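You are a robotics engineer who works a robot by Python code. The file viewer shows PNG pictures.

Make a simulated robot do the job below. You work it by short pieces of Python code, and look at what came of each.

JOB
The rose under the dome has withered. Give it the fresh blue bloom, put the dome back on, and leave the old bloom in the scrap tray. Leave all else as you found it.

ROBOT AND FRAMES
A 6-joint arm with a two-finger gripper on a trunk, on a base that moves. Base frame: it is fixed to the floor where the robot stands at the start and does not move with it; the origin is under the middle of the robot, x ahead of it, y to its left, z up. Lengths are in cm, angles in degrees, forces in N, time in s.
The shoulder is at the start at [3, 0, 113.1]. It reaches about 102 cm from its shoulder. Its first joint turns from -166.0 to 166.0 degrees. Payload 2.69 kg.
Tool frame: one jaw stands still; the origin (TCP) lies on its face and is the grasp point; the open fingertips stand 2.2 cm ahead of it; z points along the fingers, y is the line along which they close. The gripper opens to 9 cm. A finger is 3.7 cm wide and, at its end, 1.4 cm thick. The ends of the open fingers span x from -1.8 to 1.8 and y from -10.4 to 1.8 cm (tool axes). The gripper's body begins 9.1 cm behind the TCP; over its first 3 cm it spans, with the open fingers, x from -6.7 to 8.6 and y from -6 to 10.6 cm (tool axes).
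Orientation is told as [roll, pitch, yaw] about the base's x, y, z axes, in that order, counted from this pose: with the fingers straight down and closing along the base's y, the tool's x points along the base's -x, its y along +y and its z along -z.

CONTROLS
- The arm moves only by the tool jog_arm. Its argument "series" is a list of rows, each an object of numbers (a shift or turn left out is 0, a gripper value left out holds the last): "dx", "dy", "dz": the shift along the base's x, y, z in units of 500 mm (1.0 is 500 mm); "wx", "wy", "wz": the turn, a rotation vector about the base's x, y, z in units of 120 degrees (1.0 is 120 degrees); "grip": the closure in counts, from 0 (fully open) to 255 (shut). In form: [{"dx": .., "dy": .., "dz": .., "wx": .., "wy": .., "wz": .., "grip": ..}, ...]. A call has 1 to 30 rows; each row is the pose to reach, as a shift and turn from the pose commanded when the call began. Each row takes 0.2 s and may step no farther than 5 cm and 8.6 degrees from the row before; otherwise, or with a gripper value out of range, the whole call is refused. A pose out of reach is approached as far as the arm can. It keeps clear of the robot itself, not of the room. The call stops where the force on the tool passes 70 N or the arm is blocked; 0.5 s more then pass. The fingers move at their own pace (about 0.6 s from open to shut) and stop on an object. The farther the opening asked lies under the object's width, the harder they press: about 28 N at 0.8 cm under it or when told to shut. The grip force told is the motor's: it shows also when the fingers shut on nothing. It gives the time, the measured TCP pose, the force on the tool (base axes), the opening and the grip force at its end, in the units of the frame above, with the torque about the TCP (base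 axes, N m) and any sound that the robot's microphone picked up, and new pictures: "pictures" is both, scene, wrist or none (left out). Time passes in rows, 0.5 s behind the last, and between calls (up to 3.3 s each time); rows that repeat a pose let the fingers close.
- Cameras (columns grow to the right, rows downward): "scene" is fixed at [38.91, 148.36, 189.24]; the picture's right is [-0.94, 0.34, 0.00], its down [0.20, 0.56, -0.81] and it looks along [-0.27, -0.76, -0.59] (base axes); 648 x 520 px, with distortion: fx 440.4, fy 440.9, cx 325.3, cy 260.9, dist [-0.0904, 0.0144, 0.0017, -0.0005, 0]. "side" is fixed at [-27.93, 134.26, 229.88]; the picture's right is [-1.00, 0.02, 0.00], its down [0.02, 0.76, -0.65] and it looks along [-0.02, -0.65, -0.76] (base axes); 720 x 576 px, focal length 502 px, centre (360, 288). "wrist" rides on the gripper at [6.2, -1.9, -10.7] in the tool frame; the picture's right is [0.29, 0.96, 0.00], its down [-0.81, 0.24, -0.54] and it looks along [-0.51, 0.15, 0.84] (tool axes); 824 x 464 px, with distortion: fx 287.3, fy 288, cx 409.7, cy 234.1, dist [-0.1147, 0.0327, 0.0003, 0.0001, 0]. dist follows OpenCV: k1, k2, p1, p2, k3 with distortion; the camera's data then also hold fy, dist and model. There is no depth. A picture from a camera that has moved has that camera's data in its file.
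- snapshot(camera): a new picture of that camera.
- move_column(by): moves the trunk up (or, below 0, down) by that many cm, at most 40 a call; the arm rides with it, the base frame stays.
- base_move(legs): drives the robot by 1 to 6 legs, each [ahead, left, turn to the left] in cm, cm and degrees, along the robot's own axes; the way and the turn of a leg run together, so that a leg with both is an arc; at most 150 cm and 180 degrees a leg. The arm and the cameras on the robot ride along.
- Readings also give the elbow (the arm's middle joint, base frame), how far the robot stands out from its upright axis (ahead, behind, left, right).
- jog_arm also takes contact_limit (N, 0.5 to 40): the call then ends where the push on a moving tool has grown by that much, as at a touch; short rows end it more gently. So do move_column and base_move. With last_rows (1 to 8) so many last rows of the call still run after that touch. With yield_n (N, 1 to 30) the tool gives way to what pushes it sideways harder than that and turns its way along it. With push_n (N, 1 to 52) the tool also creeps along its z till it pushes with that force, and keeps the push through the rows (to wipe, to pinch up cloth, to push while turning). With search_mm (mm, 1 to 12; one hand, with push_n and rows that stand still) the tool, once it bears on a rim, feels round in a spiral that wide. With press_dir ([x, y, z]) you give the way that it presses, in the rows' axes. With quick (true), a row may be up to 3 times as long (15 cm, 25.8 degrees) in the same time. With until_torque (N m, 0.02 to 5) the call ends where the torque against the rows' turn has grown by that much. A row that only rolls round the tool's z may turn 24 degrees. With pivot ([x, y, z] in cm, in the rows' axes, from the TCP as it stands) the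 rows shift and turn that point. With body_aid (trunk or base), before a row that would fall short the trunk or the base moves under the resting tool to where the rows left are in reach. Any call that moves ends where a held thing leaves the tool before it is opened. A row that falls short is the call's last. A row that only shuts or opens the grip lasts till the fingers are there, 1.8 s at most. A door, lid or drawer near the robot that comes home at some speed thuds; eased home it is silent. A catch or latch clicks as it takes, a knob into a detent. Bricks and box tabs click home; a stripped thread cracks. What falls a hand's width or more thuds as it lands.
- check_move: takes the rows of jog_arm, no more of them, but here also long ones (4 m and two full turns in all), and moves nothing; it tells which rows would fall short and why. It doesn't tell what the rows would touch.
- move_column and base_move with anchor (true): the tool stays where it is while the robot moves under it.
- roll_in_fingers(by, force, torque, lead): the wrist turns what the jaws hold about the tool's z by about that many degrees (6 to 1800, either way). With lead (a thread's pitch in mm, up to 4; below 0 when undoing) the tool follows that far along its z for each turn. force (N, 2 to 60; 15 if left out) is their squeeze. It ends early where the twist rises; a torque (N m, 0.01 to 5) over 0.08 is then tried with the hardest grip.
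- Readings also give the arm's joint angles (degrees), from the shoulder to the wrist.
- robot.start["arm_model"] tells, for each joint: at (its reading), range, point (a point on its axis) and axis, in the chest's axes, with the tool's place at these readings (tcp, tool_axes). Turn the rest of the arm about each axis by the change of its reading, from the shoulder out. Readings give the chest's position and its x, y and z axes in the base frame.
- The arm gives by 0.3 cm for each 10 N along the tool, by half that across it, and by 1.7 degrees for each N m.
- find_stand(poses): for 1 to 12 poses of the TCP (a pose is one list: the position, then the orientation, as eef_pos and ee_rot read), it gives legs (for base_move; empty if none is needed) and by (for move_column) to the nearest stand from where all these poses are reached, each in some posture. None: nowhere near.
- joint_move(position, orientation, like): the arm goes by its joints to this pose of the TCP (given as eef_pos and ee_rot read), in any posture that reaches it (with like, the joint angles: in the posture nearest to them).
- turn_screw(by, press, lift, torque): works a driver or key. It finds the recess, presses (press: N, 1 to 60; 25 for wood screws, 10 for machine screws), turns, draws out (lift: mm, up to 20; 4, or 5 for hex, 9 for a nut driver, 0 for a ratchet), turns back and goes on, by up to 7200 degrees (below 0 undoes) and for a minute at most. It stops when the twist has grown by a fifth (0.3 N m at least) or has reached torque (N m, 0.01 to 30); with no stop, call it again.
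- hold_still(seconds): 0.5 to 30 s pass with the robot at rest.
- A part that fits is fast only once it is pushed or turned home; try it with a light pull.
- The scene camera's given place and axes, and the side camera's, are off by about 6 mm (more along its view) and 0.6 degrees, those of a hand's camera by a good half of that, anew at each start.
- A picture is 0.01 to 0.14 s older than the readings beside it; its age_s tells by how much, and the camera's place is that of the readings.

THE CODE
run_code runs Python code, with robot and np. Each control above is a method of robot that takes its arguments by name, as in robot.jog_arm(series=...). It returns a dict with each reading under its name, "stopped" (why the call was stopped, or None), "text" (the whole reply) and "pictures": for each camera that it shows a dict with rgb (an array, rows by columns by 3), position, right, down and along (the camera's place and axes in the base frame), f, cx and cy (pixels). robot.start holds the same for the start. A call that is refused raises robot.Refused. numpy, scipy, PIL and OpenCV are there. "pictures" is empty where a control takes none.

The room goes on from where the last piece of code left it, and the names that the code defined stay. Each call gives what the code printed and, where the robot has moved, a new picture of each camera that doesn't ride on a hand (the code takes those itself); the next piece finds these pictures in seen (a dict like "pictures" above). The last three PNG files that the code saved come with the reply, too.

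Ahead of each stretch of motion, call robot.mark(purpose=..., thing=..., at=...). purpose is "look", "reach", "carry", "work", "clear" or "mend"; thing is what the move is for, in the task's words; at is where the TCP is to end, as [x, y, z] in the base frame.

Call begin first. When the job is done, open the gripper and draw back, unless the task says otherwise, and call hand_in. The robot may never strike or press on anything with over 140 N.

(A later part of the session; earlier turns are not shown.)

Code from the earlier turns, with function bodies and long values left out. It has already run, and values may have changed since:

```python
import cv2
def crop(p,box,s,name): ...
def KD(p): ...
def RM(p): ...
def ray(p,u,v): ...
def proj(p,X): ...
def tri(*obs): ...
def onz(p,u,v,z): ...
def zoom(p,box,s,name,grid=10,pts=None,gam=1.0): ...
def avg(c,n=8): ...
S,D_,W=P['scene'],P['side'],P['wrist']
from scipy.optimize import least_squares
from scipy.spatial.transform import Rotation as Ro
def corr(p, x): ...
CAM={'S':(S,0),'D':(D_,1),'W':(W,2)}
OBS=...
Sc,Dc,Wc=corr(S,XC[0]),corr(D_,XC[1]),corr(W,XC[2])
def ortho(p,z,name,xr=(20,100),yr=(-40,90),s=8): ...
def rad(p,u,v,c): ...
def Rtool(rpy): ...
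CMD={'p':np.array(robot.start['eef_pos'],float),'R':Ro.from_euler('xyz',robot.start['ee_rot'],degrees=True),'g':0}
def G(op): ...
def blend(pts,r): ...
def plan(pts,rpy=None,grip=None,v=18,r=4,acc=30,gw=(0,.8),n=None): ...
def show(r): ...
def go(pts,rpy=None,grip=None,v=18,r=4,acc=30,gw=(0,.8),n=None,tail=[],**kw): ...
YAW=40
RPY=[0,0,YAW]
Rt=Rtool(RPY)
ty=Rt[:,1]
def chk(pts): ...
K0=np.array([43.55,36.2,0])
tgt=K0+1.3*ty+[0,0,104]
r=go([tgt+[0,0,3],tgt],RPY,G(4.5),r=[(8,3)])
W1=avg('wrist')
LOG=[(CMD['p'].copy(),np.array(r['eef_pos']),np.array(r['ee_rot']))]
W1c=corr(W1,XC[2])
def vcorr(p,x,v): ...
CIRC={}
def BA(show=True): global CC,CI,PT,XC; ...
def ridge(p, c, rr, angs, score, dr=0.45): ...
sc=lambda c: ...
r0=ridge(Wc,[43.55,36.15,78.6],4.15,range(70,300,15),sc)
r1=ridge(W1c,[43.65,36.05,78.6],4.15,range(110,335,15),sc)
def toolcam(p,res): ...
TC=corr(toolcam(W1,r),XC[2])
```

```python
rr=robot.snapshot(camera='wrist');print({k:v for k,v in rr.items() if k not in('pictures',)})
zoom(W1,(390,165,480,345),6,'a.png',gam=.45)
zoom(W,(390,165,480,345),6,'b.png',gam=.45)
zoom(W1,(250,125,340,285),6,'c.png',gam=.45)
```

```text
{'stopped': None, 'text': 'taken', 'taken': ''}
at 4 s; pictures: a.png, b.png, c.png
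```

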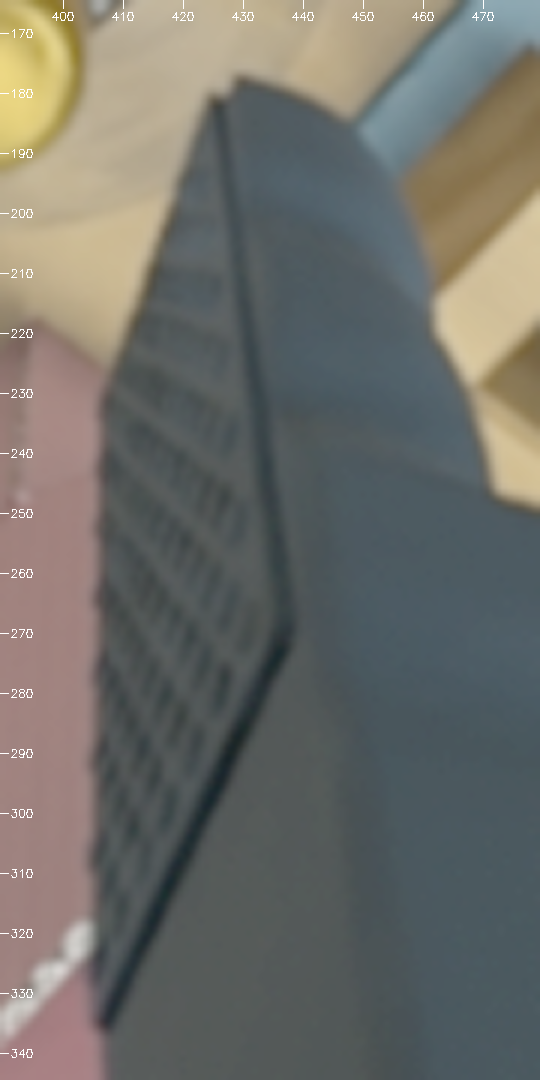

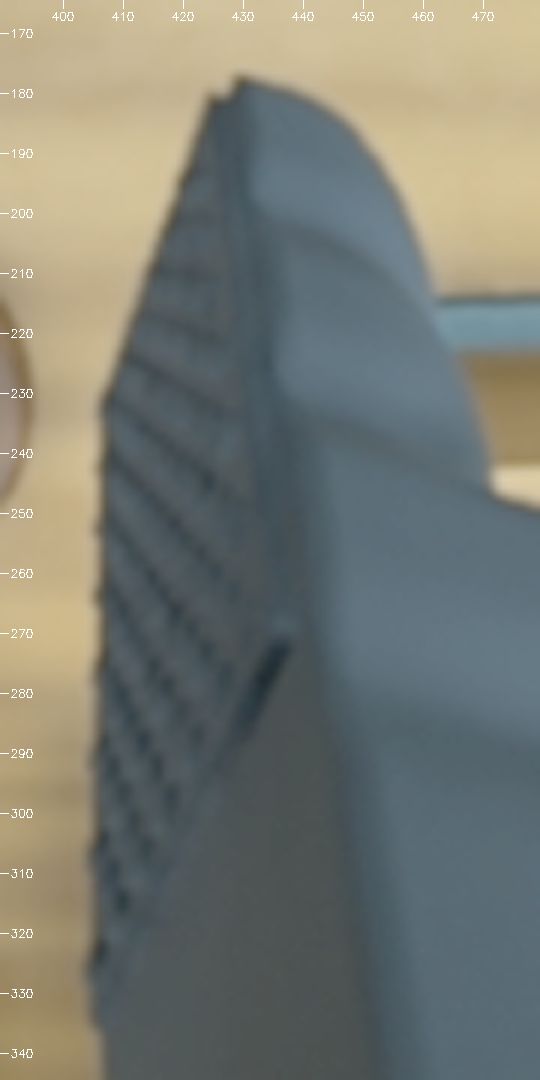

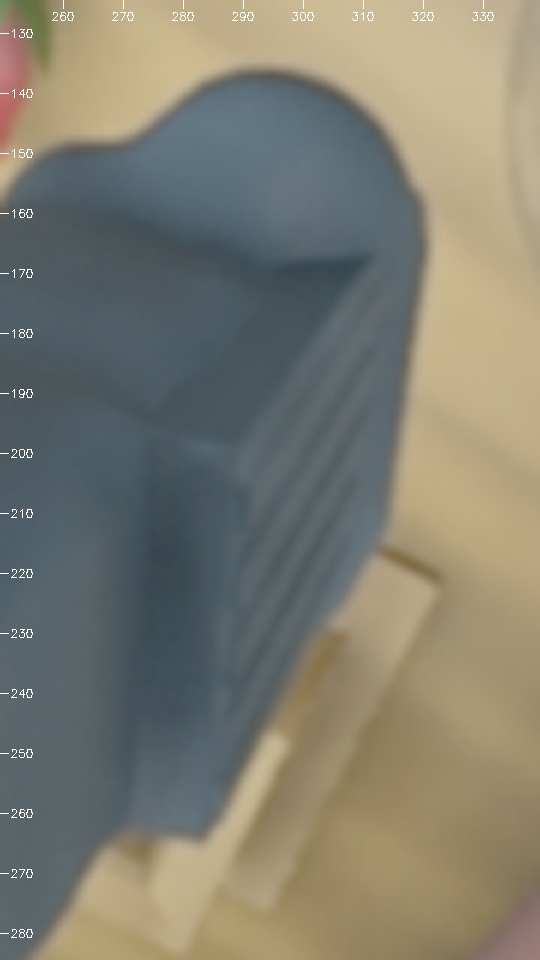

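```python
TN=toolcam(W,robot.start);print(TN['position'],RM(TN));TN1=toolcam(W1,r);print(TN1['position'],RM(TN1))
TN['position']=np.array([6.2,-1.9,-10.7])
PADUV=np.array([(424.3,180.3),(435,269),(406.3,231),(404.8,334)])
def padres(xm,q):
    w,z1,z2,y0=q
    return np.r_[((proj(corr(TN,xm),[[w,y0,z1],[w,y0,z2],[-w,y0,z1],[-w,y0,z2]])-PADUV)/1.0).ravel(),(w-1.65)/.15,(z1-2.0)/.25,y0/.06]
s=least_squares(lambda x:np.r_[padres(x[:6],x[6:]),x[:6]/np.array([.25,.25,.25,.25,.25,.35])],np.r_[np.zeros(6),1.6,2,-4.5,0]);print(s.x.round(2),s.fun.round(1))
import inspect
def BA(show=True):
    global XC,PT,CC,CI
    names=list(OBS);wv=[c for c in CAM if CAM[c][1]==2];cn=list(CIRC)
    X0=[tri(*[(CAM[c][0],*uv) for c,uv in OBS[n].items()])[0] for n in names]
    sig=np.r_[np.array([.4,.4,.4,.4,.4,.6]*2+[.25,.25,.25,.25,.25,.35]),[.08,.08,.08,.1,.1,.1]*len(wv)];m=len(sig);m2=m+3*len(names)
    def cams(x): return {c:vcorr(p,x[6*i:6*i+6],x[18+6*wv.index(c):24+6*wv.index(c)] if i==2 else None) for c,(p,i) in CAM.items()}
    def f(x):
        cs=cams(x);r=[x[:m]/sig,padres(x[12:18],x[-4:])];Xs=x[m:m2].reshape(-1,3)
        for c in cs:
            ks=[k for k,n in enumerate(names) if c in OBS[n]]
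            if ks: r.append((proj(cs[c],Xs[ks])-np.array([OBS[names[k]][c] for k in ks])).ravel()/.5)
        for k,n in enumerate(cn):
            cx,cy,cz,cr=x[m2+4*k:m2+4*k+4]
            for c,uvs in CIRC[n][1].items():
                p=cs[c];K,Dd=KD(p)
                nn=cv2.undistortPointsIter(np.array(uvs,float)[:,None],K,Dd,None,None,(3,50,1e-9))[:,0]
                d=np.c_[nn,np.ones(len(nn))]@RM(p);t=(cz-p['position'][2])/d[:,2];X=p['position']+d*t[:,None]
                r.append((np.hypot(X[:,0]-cx,X[:,1]-cy)-cr)/t*p['f']/.7)
        return np.concatenate(r)
    s=least_squares(f,np.r_[np.zeros(m),np.ravel(X0),np.ravel([CIRC[n][0] for n in cn]),1.6,2,-4.5,0],loss='soft_l1',f_scale=2,x_scale='jac',max_nfev=60)
    XC=s.x[:18].reshape(3,6);PT={n:s.x[m+3*k:m+3+3*k] for k,n in enumerate(names)};CC=cams(s.x);CI={n:s.x[m2+4*k:m2+4*k+4] for k,n in enumerate(cn)}
    print(XC.round(2),'pad',s.x[-4:].round(2));print(dict(zip(wv,s.x[18:m].reshape(-1,6).round(2).tolist())),s.cost);print({n:v.round(2) for n,v in CI.items()})
    for n in (names if show is True else show or []): print(n,PT[n].round(2),{c:(proj(CC[c],PT[n])[0]-uv).round(1).tolist() for c,uv in OBS[n].items()})
BA(['stemfoot','knob','knobtop','stemend','bluebloom','tray1','tray3','tb1'])
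```

```text
[  6.28535725  -1.8780315  -10.62255534] [[ 0.29037079  0.95698956 -0.00313374]
 [-0.80733793  0.24323612 -0.53756221]
 [-0.51370272  0.15853873  0.84325644]]
[  6.00306677  -1.89939386 -10.69382496] [[ 2.89853956e-01  9.57016059e-01  1.64414900e-04]
 [-8.08222320e-01  2.44898515e-01 -5.35563590e-01]
 [-5.12566547e-01  1.55151731e-01  8.44467960e-01]]
[ 0.02  0.03  0.02 -0.25 -0.02 -0.09  1.48  2.03 -4.52  0.01] [-0.1 -0.1 -0.2 -0.2  0.1  0.2  0.2  0.2 -1.1  0.1  0.2  0.1  0.1  0.1
 -1.  -0.1 -0.3]
[[ 0.09  0.11 -0.26 -0.01 -0.03 -0.18]
 [ 0.34 -0.13  0.04  0.03  0.08 -0.22]
 [-0.04 -0.14  0.1  -0.26 -0.01  0.07]] pad [ 1.46  2.   -4.47  0.03]
{'W': [0.01, -0.03, -0.01, 0.09, 0.02, 0.01], 'W1': [-0.02, 0.03, 0.04, -0.09, -0.03, -0.01]} 11.029340630417032
{'ring': array([43.96, 36.09, 78.5 ,  4.38])}
stemfoot [43.95 36.02 78.89] {'S': [0.2, 0.4], 'D': [0.2, -0.3], 'W': [-0.0, 0.2]}
knob [43.92 36.08 97.9 ] {'S': [-0.2, -0.0], 'D': [0.2, -0.1], 'W': [0.1, -0.0]}
knobtop [43.94 36.1  98.44] {'W': [-0.1, -0.1], 'W1': [0.0, 0.1]}
stemend [46.83 20.79 76.16] {'D': [0.1, -0.3], 'W': [-0.2, -0.1], 'W1': [0.0, 0.2]}
bluebloom [74.08 -3.28 80.06] {'S': [-0.0, -0.0], 'D': [0.0, 0.0]}
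tray1 [ 71.43 -22.68  79.93] {'S': [0.3, 0.3], 'D': [-0.2, -0.3]}
tray3 [ 80.04 -10.11  80.61] {'S': [-0.1, -0.1], 'D': [0.1, 0.1]}
tb1 [65.52  1.07 76.94] {'S': [-0.0, -0.0], 'D': [0.0, 0.0]}
at 4 s; pictures: none, as the robot has not moved
```

```python
OFF=np.array([-.13,-.07,.13])
AX=np.array([43.94,36.1,0])
pk=AX+1.28*ty+[0,0,98.75]-OFF
robot.mark(purpose='reach',thing='dome',at=[float(x) for x in pk])
def log(r): LOG.append((CMD['p'].copy(),np.array(r['eef_pos']),np.array(r['ee_rot'])));print('meas-cmd',(LOG[-1][1]-LOG[-1][0]).round(2))
r=go([pk+[0,0,2.5],pk],grip=G(3.8),v=7,r=1.5,acc=15);log(r)
W2=avg('wrist');W2c=corr(W2,XC[2])
def circ(c,rr,n=24): 
    a=np.linspace(0,2*np.pi,n,endpoint=False);return np.c_[c[0]+rr*np.cos(a),c[1]+rr*np.sin(a),np.full(n,c[2])]
zoom(W2,(290,90,490,310),5,'a.png',gam=.6,pts=proj(W2c,circ([43.94,36.1,98.45],1.1)))
```

```text
{'stopped': None, 'time_s': 5.3, 'eef_pos': [43.06, 37.02, 98.7], 'ee_rot': [0.2, -0.1, 40.0], 'ft_force': [1.1, 0.2, -0.2], 'torque': [-0.03, 0.02, 0.02], 'opening': 3.81, 'grasp_force': 0.0, 'joint angles': [-42.6, 31.2, 0.0, 102.5, 0.4, 46.0, 2.2]} []
meas-cmd [-0.19 -0.13  0.08]
at 5 s; pictures: scene, side, a.png
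```

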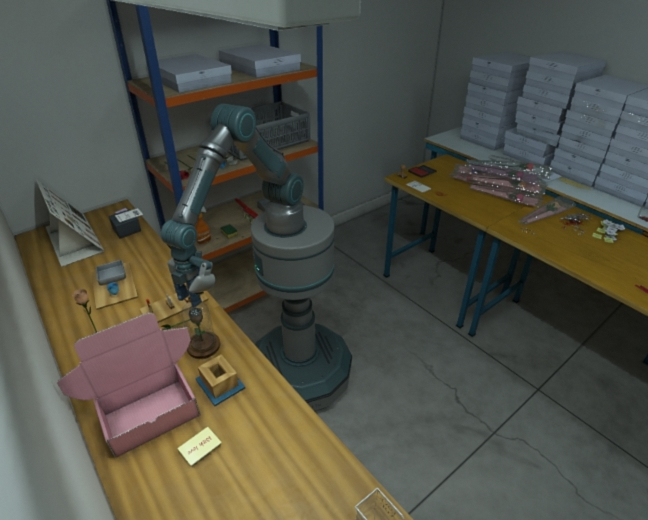

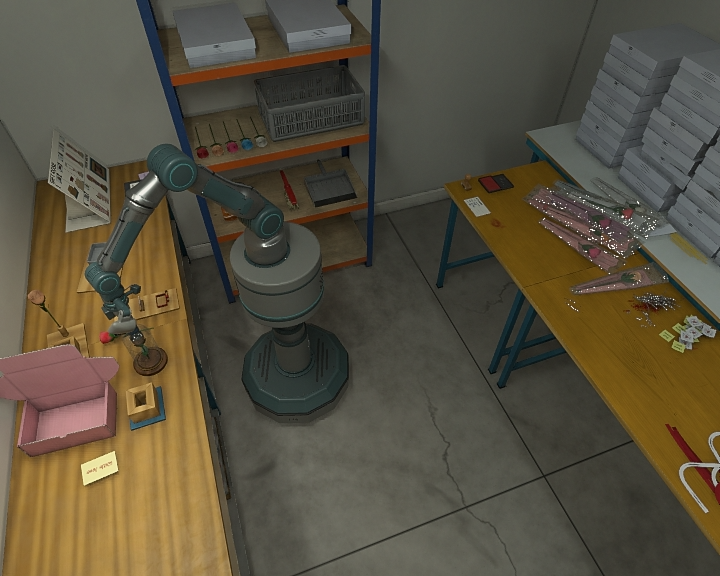

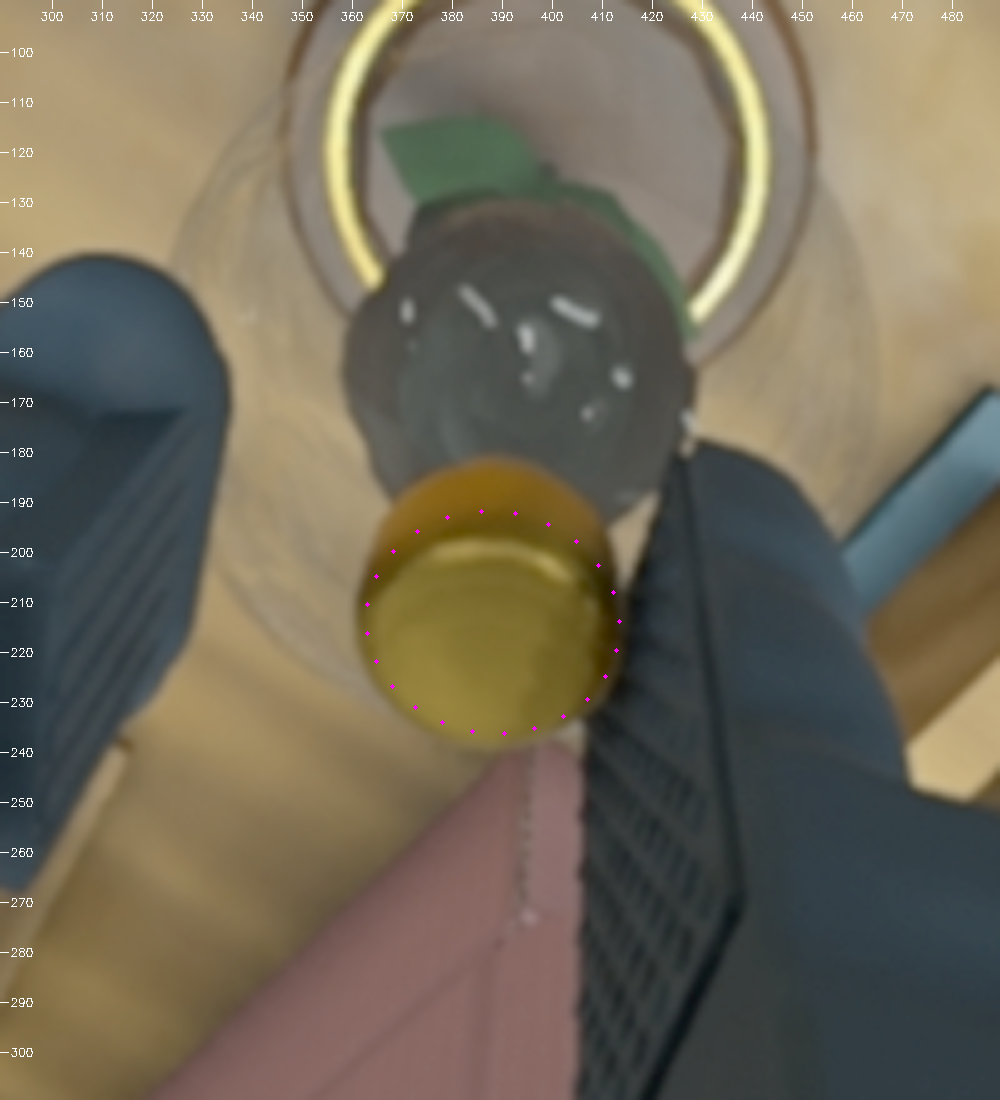

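```python
r=go([CMD['p']-0.08*ty],grip=G(2.3),n=2,gw=(0,1),tail=[G(1.7),G(1.2),G(1.2)]);log(r)
PK=CMD['p'].copy()
W3=avg('wrist',4)
zoom(W3,(290,60,490,310),4,'a.png',gam=.6)
if 1.7<r['opening']<2.6 and r['grasp_force']>15 and not r['stopped']:
    robot.mark(purpose='carry',thing='dome',at=[float(x) for x in PK+[0,0,18]])
    r=go([PK+[0,0,18]],v=9,acc=10);log(r)
    W4=avg('wrist');zoom(W4,(290,40,490,290),4,'b.png',gam=.6)
    S4=avg('scene');zoom(S4,(150,230,250,370),7,'c.png',gam=.7)
```

```text
{'stopped': None, 'time_s': 7.2, 'eef_pos': [43.27, 37.11, 98.77], 'ee_rot': [0.2, 0.0, 40.0], 'ft_force': [-0.7, 0.4, 0.5], 'torque': [0.08, 0.07, -0.01], 'opening': 2.21, 'grasp_force': 28.0, 'joint angles': [-42.5, 31.2, 0.0, 102.4, 0.4, 46.2, 2.1]} []
meas-cmd [-0.03  0.02  0.15]
{'stopped': None, 'time_s': 10.5, 'eef_pos': [43.2, 37.17, 116.73], 'ee_rot': [0.1, 0.0, 40.0], 'ft_force': [0.0, 0.0, -2.2], 'torque': [-0.02, 0.01, -0.01], 'opening': 2.21, 'grasp_force': 27.4, 'joint angles': [-42.7, 20.2, 0.0, 89.7, 0.2, 69.9, 2.5]} []
meas-cmd [-0.1   0.08  0.11]
at 11 s; pictures: scene, side, a.png, b.png, c.png
```

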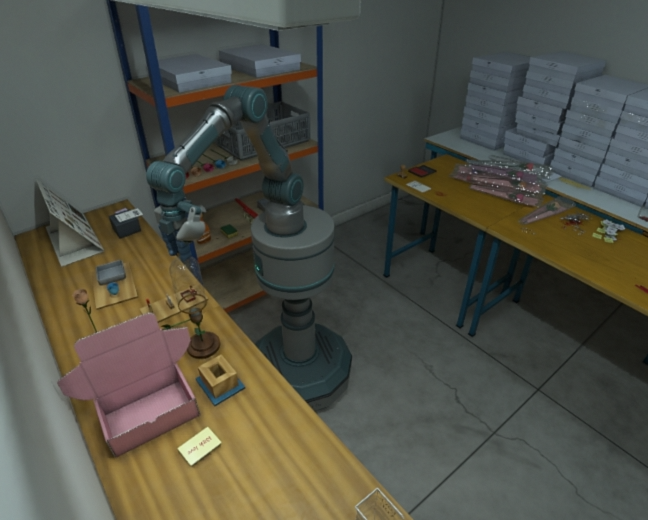

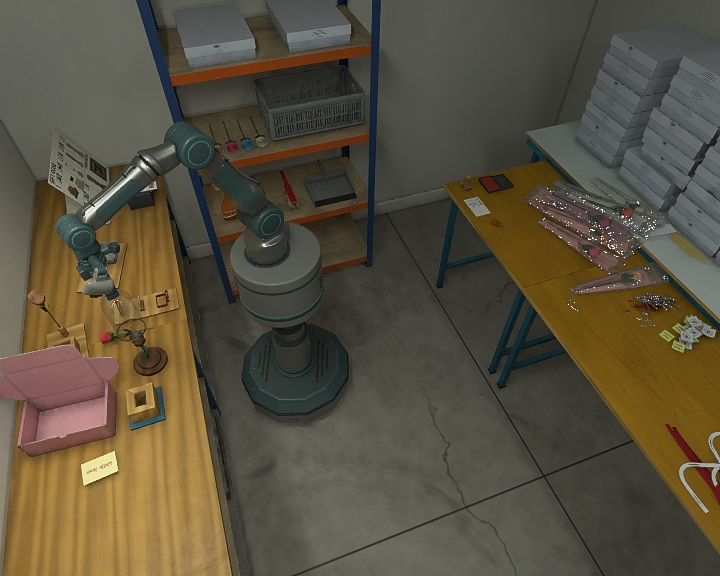

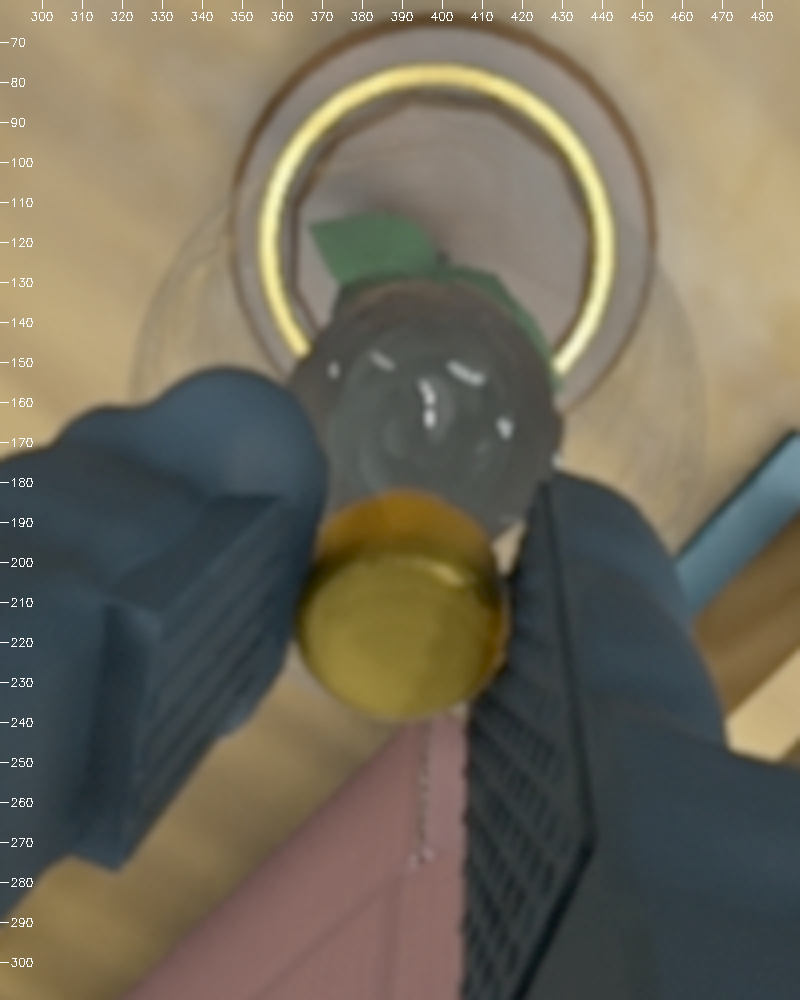

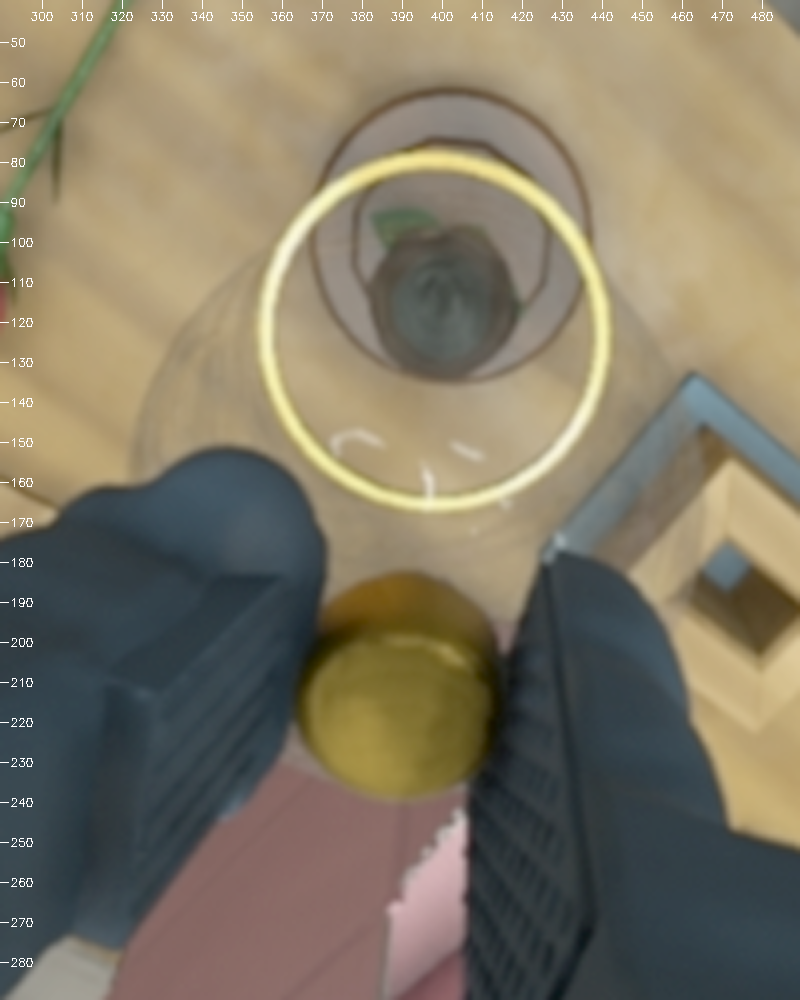

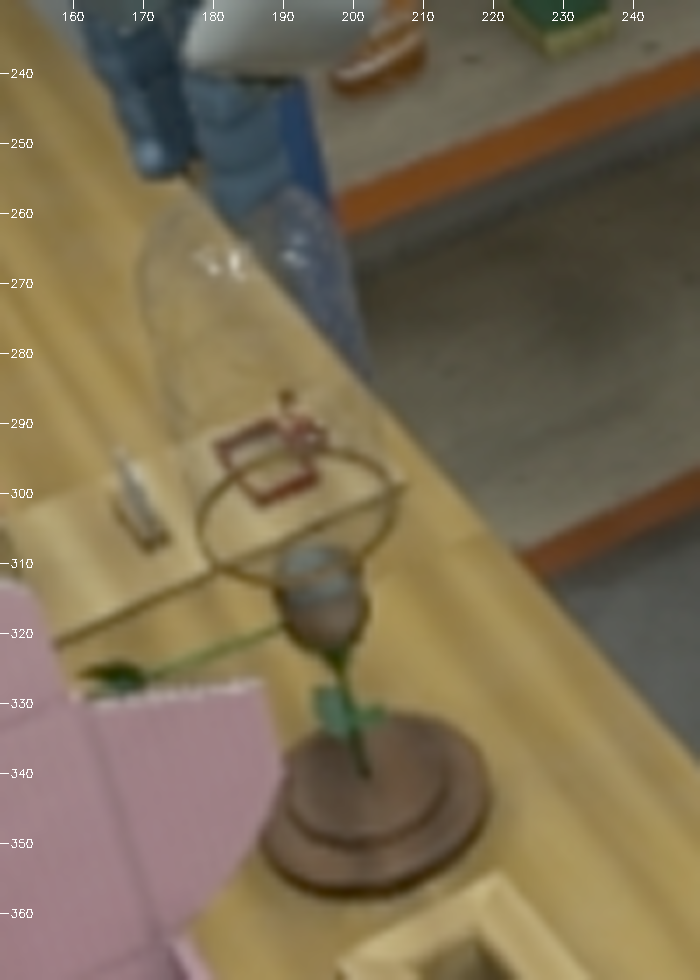

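```python
D4=avg('side')
PARK=np.array([51.5,-6,0])+1.1*ty
robot.mark(purpose='carry',thing='dome',at=[float(x) for x in PARK+[0,0,96.3]])
r=go([PARK+[0,0,116],PARK+[0,0,97.6]],v=18,acc=20,r=[(10,9)]);log(r)
W5=avg('wrist',4);zoom(W5,(0,0,824,464),2,'a.png',grid=50,gam=.7)
r=go([PARK+[0,0,95.2]],n=10,v=2,acc=100,contact_limit=2.5);print(r['eef_pos'])
```

```text
{'stopped': None, 'time_s': 15.7, 'eef_pos': [50.6, -5.27, 97.66], 'ee_rot': [0.1, 0.0, 40.0], 'ft_force': [-0.4, 0.2, -1.4], 'torque': [-0.01, 0.0, -0.03], 'opening': 2.21, 'grasp_force': 27.6, 'joint angles': [6.4, 25.4, 0.0, 115.4, 0.3, 39.2, -46.7]} []
meas-cmd [-0.19 -0.11  0.06]
{'stopped': "stopped in row 6: the force on the tool changed by as much as was asked; the commanded pose now lies on the row's line, as far along as the tool got", 'time_s': 17.3, 'eef_pos': [50.52, -5.27, 96.89], 'ee_rot': [0.2, 0.0, 40.0], 'ft_force': [-0.5, -0.1, -1.1], 'torque': [0.02, 0.02, 0.02], 'opening': 2.21, 'grasp_force': 26.9, 'joint angles': [6.4, 26.1, 0.0, 115.8, 0.3, 38.2, -46.7]} []
time_s: 17.3
eef_pos: [50.52, -5.27, 96.89]
ee_rot: [0.2, 0.0, 40.0]
ft_force: [-0.5, -0.1, -1.1]
torque: [0.02, 0.02, 0.02]
opening: 2.21
grasp_force: 26.9
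joint angles: [6.4, 26.1, 0.0, 115.8, 0.3, 38.2, -46.7]
elbow: [24.35, -2.54, 147.51]
joints allow a turn about the tool's z of: [220.0, -120.0]
trunk travel left (down, up): [-20.0, 34.0]
robot x, y, heading: [-0.09, 0.03, 0.1]
stands out: [56.3, 27.0, 27.0, 27.0]
chest position: [0.29, 0.08, 113.12]
chest axes: [[1.0, 0.0, -0.0029], [0.0, 1.0, 0.0003], [0.0029, -0.0003, 1.0]]
stopped in row 6: the force on the tool changed by as much as was asked; the commanded pose now lies on the row's line, as far along as the tool got
[50.52, -5.27, 96.89]
at 17 s; pictures: scene, side, a.png
```

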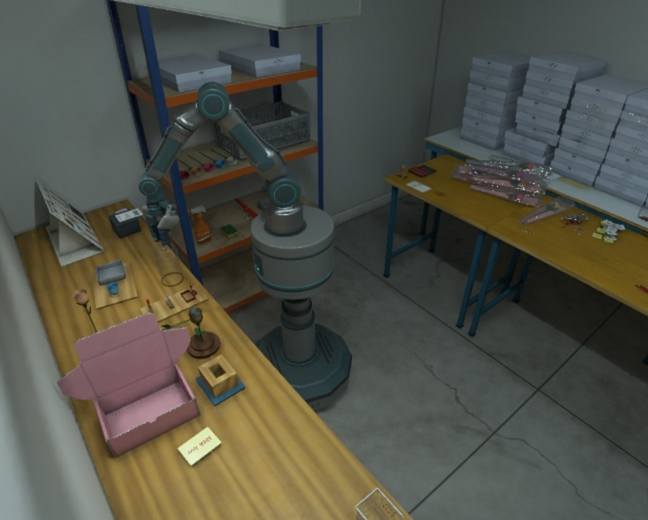

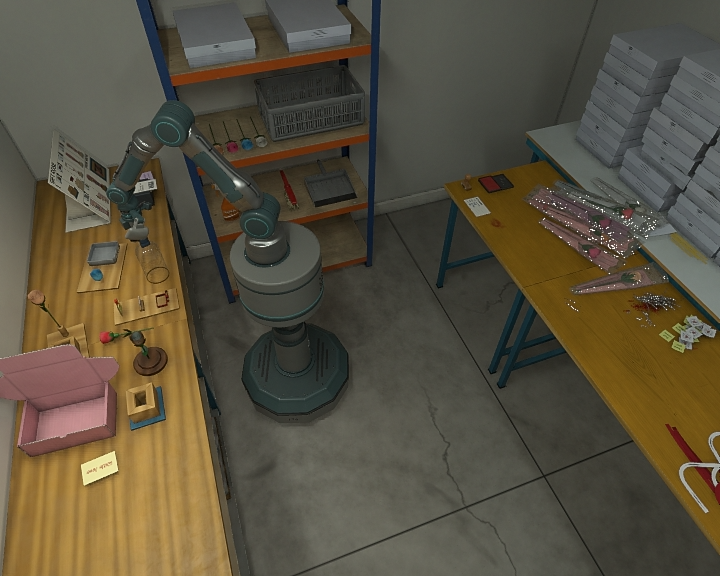

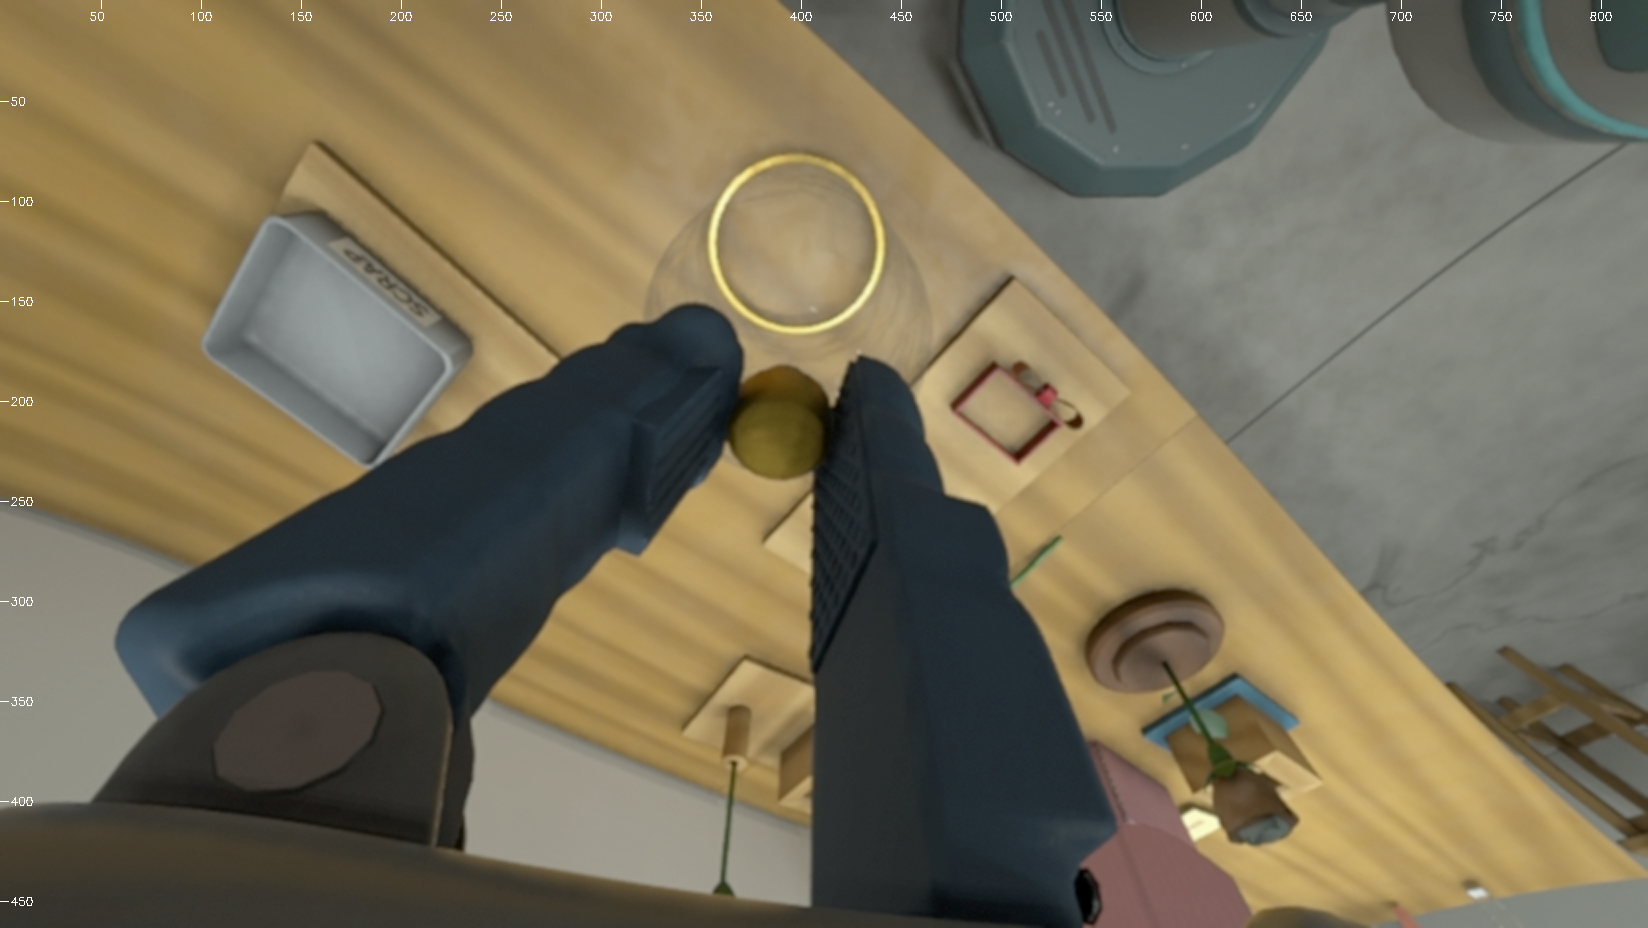

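```python
rT=r
h=robot.hold_still(seconds=1.0);show(h)
W6=avg('wrist');S6=avg('scene');D6=avg('side')
zoom(W6,(320,55,480,250),5,'a.png',gam=.8)
zoom(W6,(520,280,680,440),6,'b.png',gam=.7,pts=proj(corr(W6,XC[2]),list(PT.values())))
zoom(W6,(90,55,300,245),5,'c.png',gam=.8,pts=proj(corr(W6,XC[2]),list(PT.values())))
print(W5['position'],W6['position'])
```

```text
{'stopped': None, 'time_s': 18.3, 'eef_pos': [50.52, -5.27, 96.9], 'ee_rot': [0.2, 0.0, 40.0], 'ft_force': [-1.2, 0.4, -1.5], 'torque': [0.02, 0.05, 0.0], 'opening': 2.21, 'grasp_force': 27.1, 'joint angles': [6.4, 26.1, 0.0, 115.8, 0.3, 38.2, -46.7]} []
[ 47.28 -10.81 108.36] [ 47.15 -10.77 107.6 ]
at 18 s; pictures: scene, side, a.png, b.png, c.png
```

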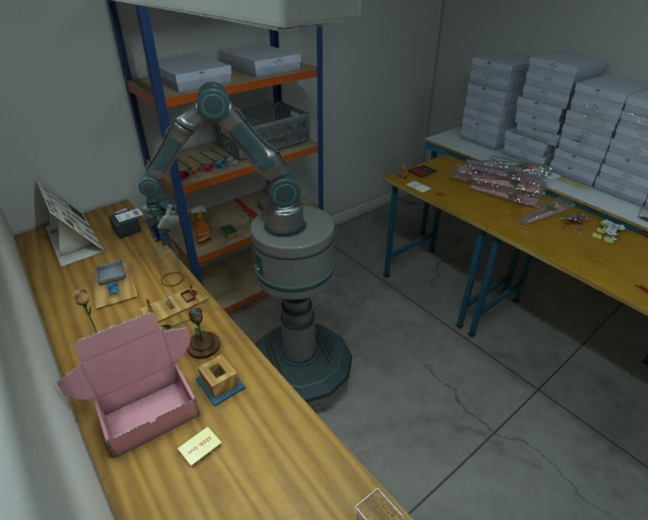

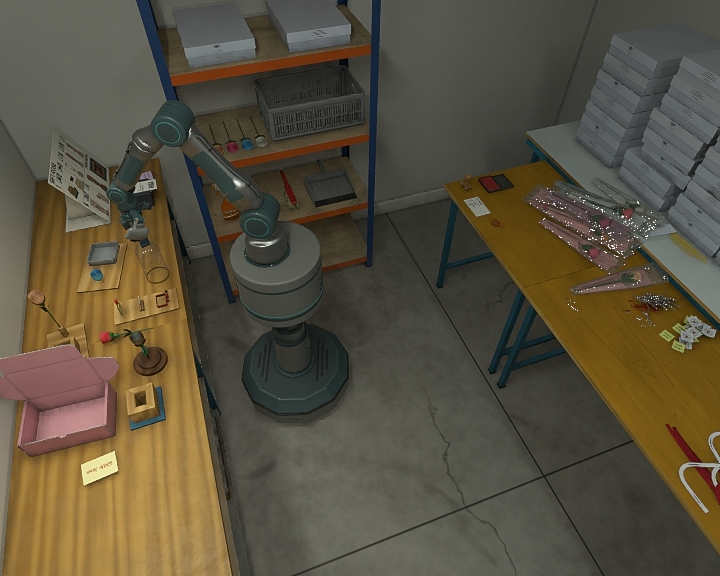

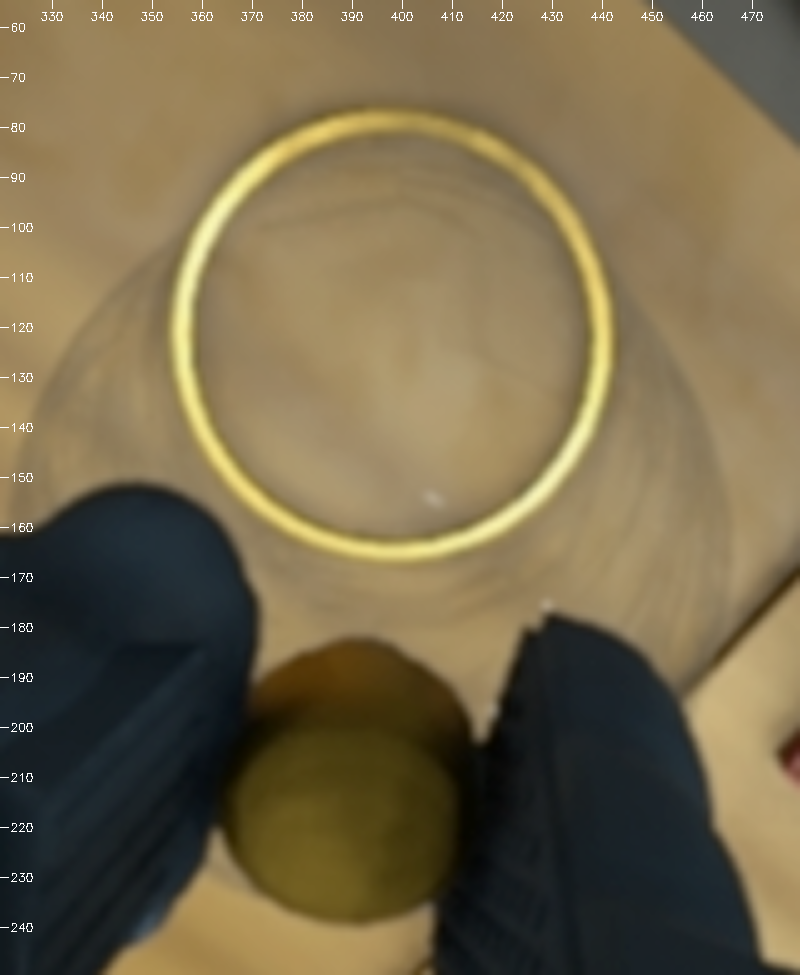

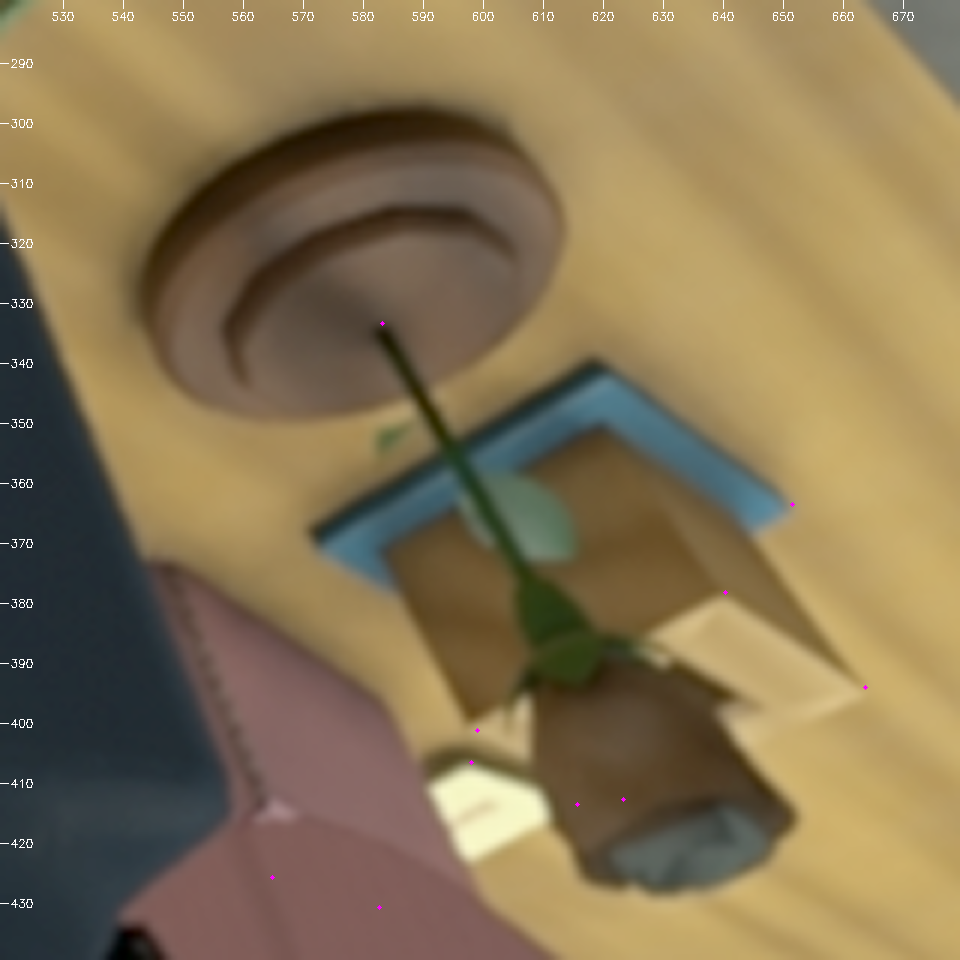

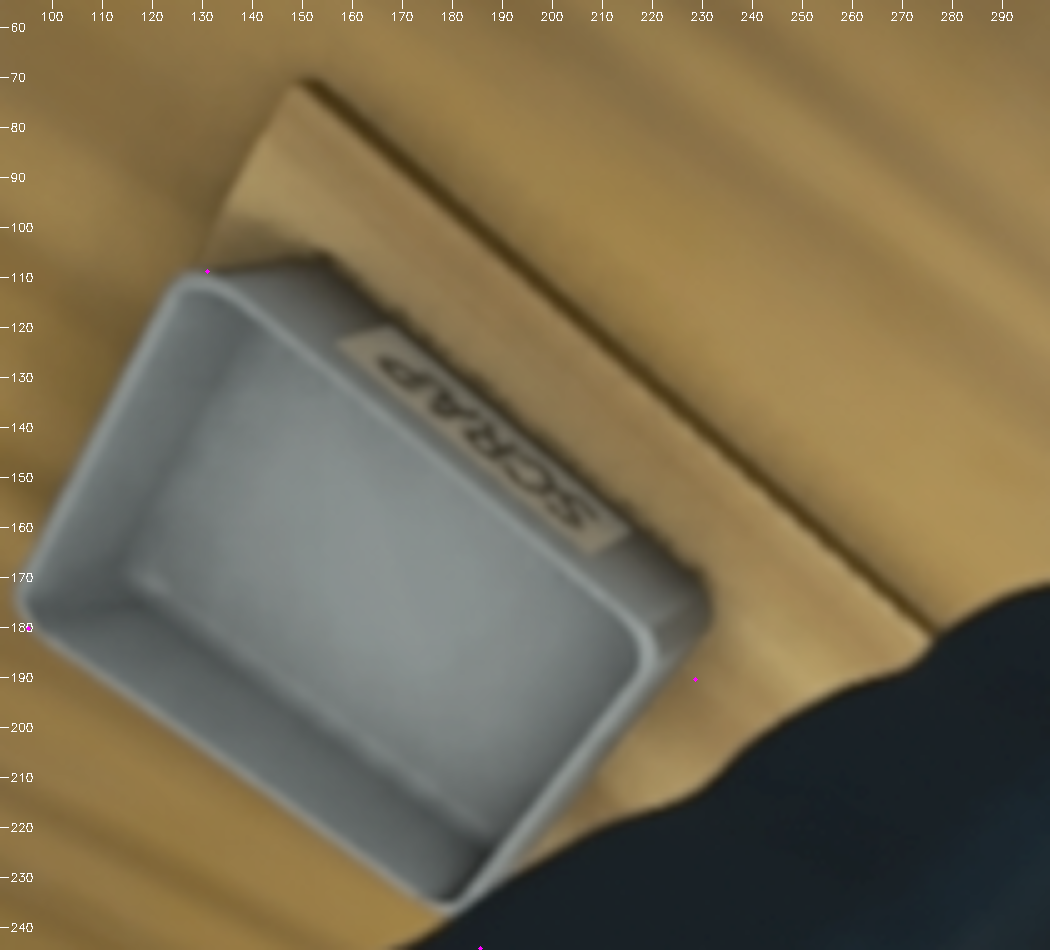

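```python
CMD['p']=np.array([PARK[0],PARK[1],96.82]);CMD['R']=Ro.from_euler('xyz',RPY,degrees=True)
CAM['W6']=(W6,2);CAM['W2']=(W2,2)
for n,uv in {'stemfoot':(583,333.5),'blue1':(651.7,363.7),'blk1':(663.7,394.5),'blk2':(640,378)}.items(): OBS[n]['W6']=uv
for n in['tray1','tray2','tray3','tray4']: OBS.pop(n)
OBS['tray1']={'S':(120.3,259),'D':(117.5,241),'W6':(126.5,109.5)}
OBS['tray2']={'S':(95.5,266),'D':(91.5,243.4),'W6':(93.5,176)}
OBS['tray3']={'D':(86.8,261),'W6':(180,237)}
OBS['tray4']={'D':(113.3,258.7),'W6':(220.5,185)}
OBS['tb3']={'D':(127,242.3),'W6':(149,70.5)}
OBS['knobtop']['W2']=(388,215.5)
OBS['stemfoot']['W2']=(398.5,124)
CIRC['ring'][1]['W2']=ridge(corr(W2,XC[2]),CI['ring'][:3],4.38,range(110,335,15),sc)
r6=ridge(corr(W6,XC[2]),[51.25,-6.1,76.65],4.38,range(0,360,15),lambda c:c[:,0]+c[:,1]-c[:,2])
BA(['stemfoot','knob','knobtop','stemend','bluebloom','tray1','tray2','tray3','tray4','tb1','tb2','tb3'])
AX=np.r_[PT['stemfoot'][:2],0]
for n,uv in [('cone bottom',(608,377)),('calyx L',(609,391)),('calyxR',(619,386)),('L1',(608.3,397)),('L2',(608,406)),('L3',(611,416)),('L4',(617,426)),('R1',(630,389.5)),('R2',(638,398)),('R3',(644,406)),('R4',(652.5,416)),('top',(634,421))]: print(n,rad(CC['W6'],*uv,AX))
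Xr=np.array([onz(CC['W6'],u,v,76.65) for u,v in r6]);print('dome ring',Xr.mean(0),np.linalg.norm(Xr-Xr.mean(0),axis=1).mean())
```

```text
[[ 0.08  0.18 -0.18  0.07 -0.03 -0.26]
 [ 0.29 -0.11  0.07  0.07  0.15 -0.36]
 [-0.06 -0.13  0.09 -0.26 -0.    0.06]] pad [ 1.46  2.01 -4.47  0.03]
{'W': [0.02, -0.04, -0.01, 0.11, 0.03, 0.02], 'W1': [-0.02, -0.0, 0.05, -0.07, -0.03, -0.02], 'W6': [0.0, 0.0, -0.02, -0.01, 0.02, -0.04], 'W2': [-0.02, 0.03, -0.0, -0.01, -0.04, 0.03]} 14.711387083433408
{'ring': array([44.02, 36.1 , 78.45,  4.39])}
stemfoot [44.03 36.04 78.83] {'S': [0.2, 0.4], 'D': [0.2, -0.2], 'W': [0.1, 0.3], 'W6': [-0.1, 0.1], 'W2': [0.1, -0.2]}
knob [44.01 36.08 97.85] {'S': [-0.2, -0.0], 'D': [0.2, -0.0], 'W': [0.0, 0.0]}
knobtop [43.96 36.09 98.43] {'W': [-0.1, -0.2], 'W1': [0.2, -0.1], 'W2': [-0.1, 0.1]}
stemend [46.88 20.76 76.12] {'D': [0.2, -0.2], 'W': [-0.2, -0.1], 'W1': [0.0, 0.2]}
bluebloom [74.33 -3.48 79.86] {'S': [-0.0, -0.0], 'D': [0.0, 0.0]}
tray1 [ 71.77 -22.88  79.94] {'S': [-0.0, -0.0], 'D': [-0.6, -0.6], 'W6': [0.1, -0.1]}
tray2 [ 82.09 -21.6   79.61] {'S': [-0.0, 0.3], 'D': [0.4, 0.0], 'W6': [-0.1, 0.1]}
tray3 [ 80.75 -11.14  79.67] {'D': [0.1, 0.1], 'W6': [-0.0, 0.0]}
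tray4 [ 70.51 -12.44  79.69] {'D': [-0.5, -0.3], 'W6': [0.1, -0.1]}
tb1 [65.73  0.89 76.75] {'S': [-0.0, -0.0], 'D': [0.0, 0.1]}
tb2 [81.35  2.98 76.97] {'S': [-0.2, -0.2], 'D': [0.2, 0.2]}
tb3 [ 69.07 -24.86  76.81] {'D': [0.1, 0.1], 'W6': [-0.0, 0.0]}
cone bottom (0.03, 86.5)
calyx L (0.85, 88.27)
calyxR (0.63, 88.11)
L1 (1.33, 88.95)
L2 (1.93, 89.99)
L3 (2.2, 91.21)
L4 (2.13, 92.47)
R1 (1.6, 89.0)
R2 (1.88, 90.26)
R3 (1.96, 91.31)
R4 (2.15, 92.57)
top (0.03, 92.47)
dome ring [51.40791667 -6.19916667 76.65      ] 4.369824277417372
at 18 s; pictures: none, as the robot has not moved
```

```python
def go(pts,rpy=None,grip=None,v=18,r=4,acc=30,gw=(0,.8),n=None,tail=[],head=[],**kw):
    g00=CMD['g']
    if head: CMD['g']=head[-1][1]
    p0=CMD['p'].copy()
    if head: CMD['p']=p0+head[-1][0]
    rows,p1,R1,g1=plan(pts,rpy,grip,v,r,acc,gw,n)
    if head:
        for q in rows:
            for k,a in enumerate(('dx','dy','dz')): q[a]+=float(head[-1][0][k])/50
        rows=[dict(dx=float(d[0])/50,dy=float(d[1])/50,dz=float(d[2])/50,grip=g) for d,g in head]+rows
    CMD['p']=p0;CMD['g']=g00
    for g in tail:
        rows.append(dict(rows[-1],grip=g));g1=g
    res=robot.jog_arm(series=rows,**kw);show(res)
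    if res['stopped']:
        d=p1-p0;d/=np.linalg.norm(d);m=np.array(res['eef_pos'])-OFF
        CMD.update(p=p0+d*np.dot(m-p0,d),g=g1);print('cmd now',CMD['p'].round(2))
    else: CMD.update(p=p1,R=R1,g=g1)
    return res
OFF=np.array([-.15,-.07,.1])
AX=np.array([44.01,36.07,0])
pb=AX+2.35*ty-OFF
DP=CMD['p']+[0,0,-.12]
robot.mark(purpose='clear',thing='dome',at=[float(x) for x in DP+[0,0,5]])
dn=np.array([0,0,-.12])
r=go([DP+.2*ty+[0,0,1.0]],head=[(dn,G(1.2)),(dn,G(2.4)),(dn+.05*ty,G(3.6)),(dn+.15*ty,G(3.8))],n=2,v=5)
W7=avg('wrist',4);zoom(W7,(300,55,480,250),4,'a.png',gam=.7)
robot.mark(purpose='reach',thing='old bloom',at=[float(x) for x in pb+[0,0,91]])
r=go([CMD['p']+[0,0,6],pb+[0,0,102.5],pb+[0,0,97]],grip=G(6.3),gw=(.25,.8),v=20,r=[(3,6),(8,4)]);log(r)
W8=avg('wrist');W8c=corr(W8,XC[2]);zoom(W8,(250,55,490,280),4,'b.png',gam=.6,pts=proj(W8c,circ(AX+[0,0,92.4],2.1)))
zoom(avg('side'),(120,220,200,300),8,'c.png')
```

```text
{'stopped': None, 'time_s': 20.2, 'eef_pos': [50.44, -5.07, 97.81], 'ee_rot': [0.4, -0.1, 40.1], 'ft_force': [0.4, -0.3, -0.8], 'torque': [0.03, -0.02, 0.0], 'opening': 3.8, 'grasp_force': 0.1, 'joint angles': [6.2, 25.0, 0.0, 115.6, 0.4, 39.5, -46.5]} []
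{'stopped': None, 'time_s': 25.0, 'eef_pos': [42.65, 37.82, 96.84], 'ee_rot': [0.4, 0.0, 40.0], 'ft_force': [-1.1, -0.9, 1.1], 'torque': [-0.01, -0.01, 0.01], 'opening': 6.21, 'grasp_force': 0.1, 'joint angles': [-43.6, 33.1, 0.0, 102.7, 0.5, 44.0, 3.3]} []
meas-cmd [ 0.   -0.12 -0.06]
at 25 s; pictures: scene, side, a.png, b.png, c.png
```

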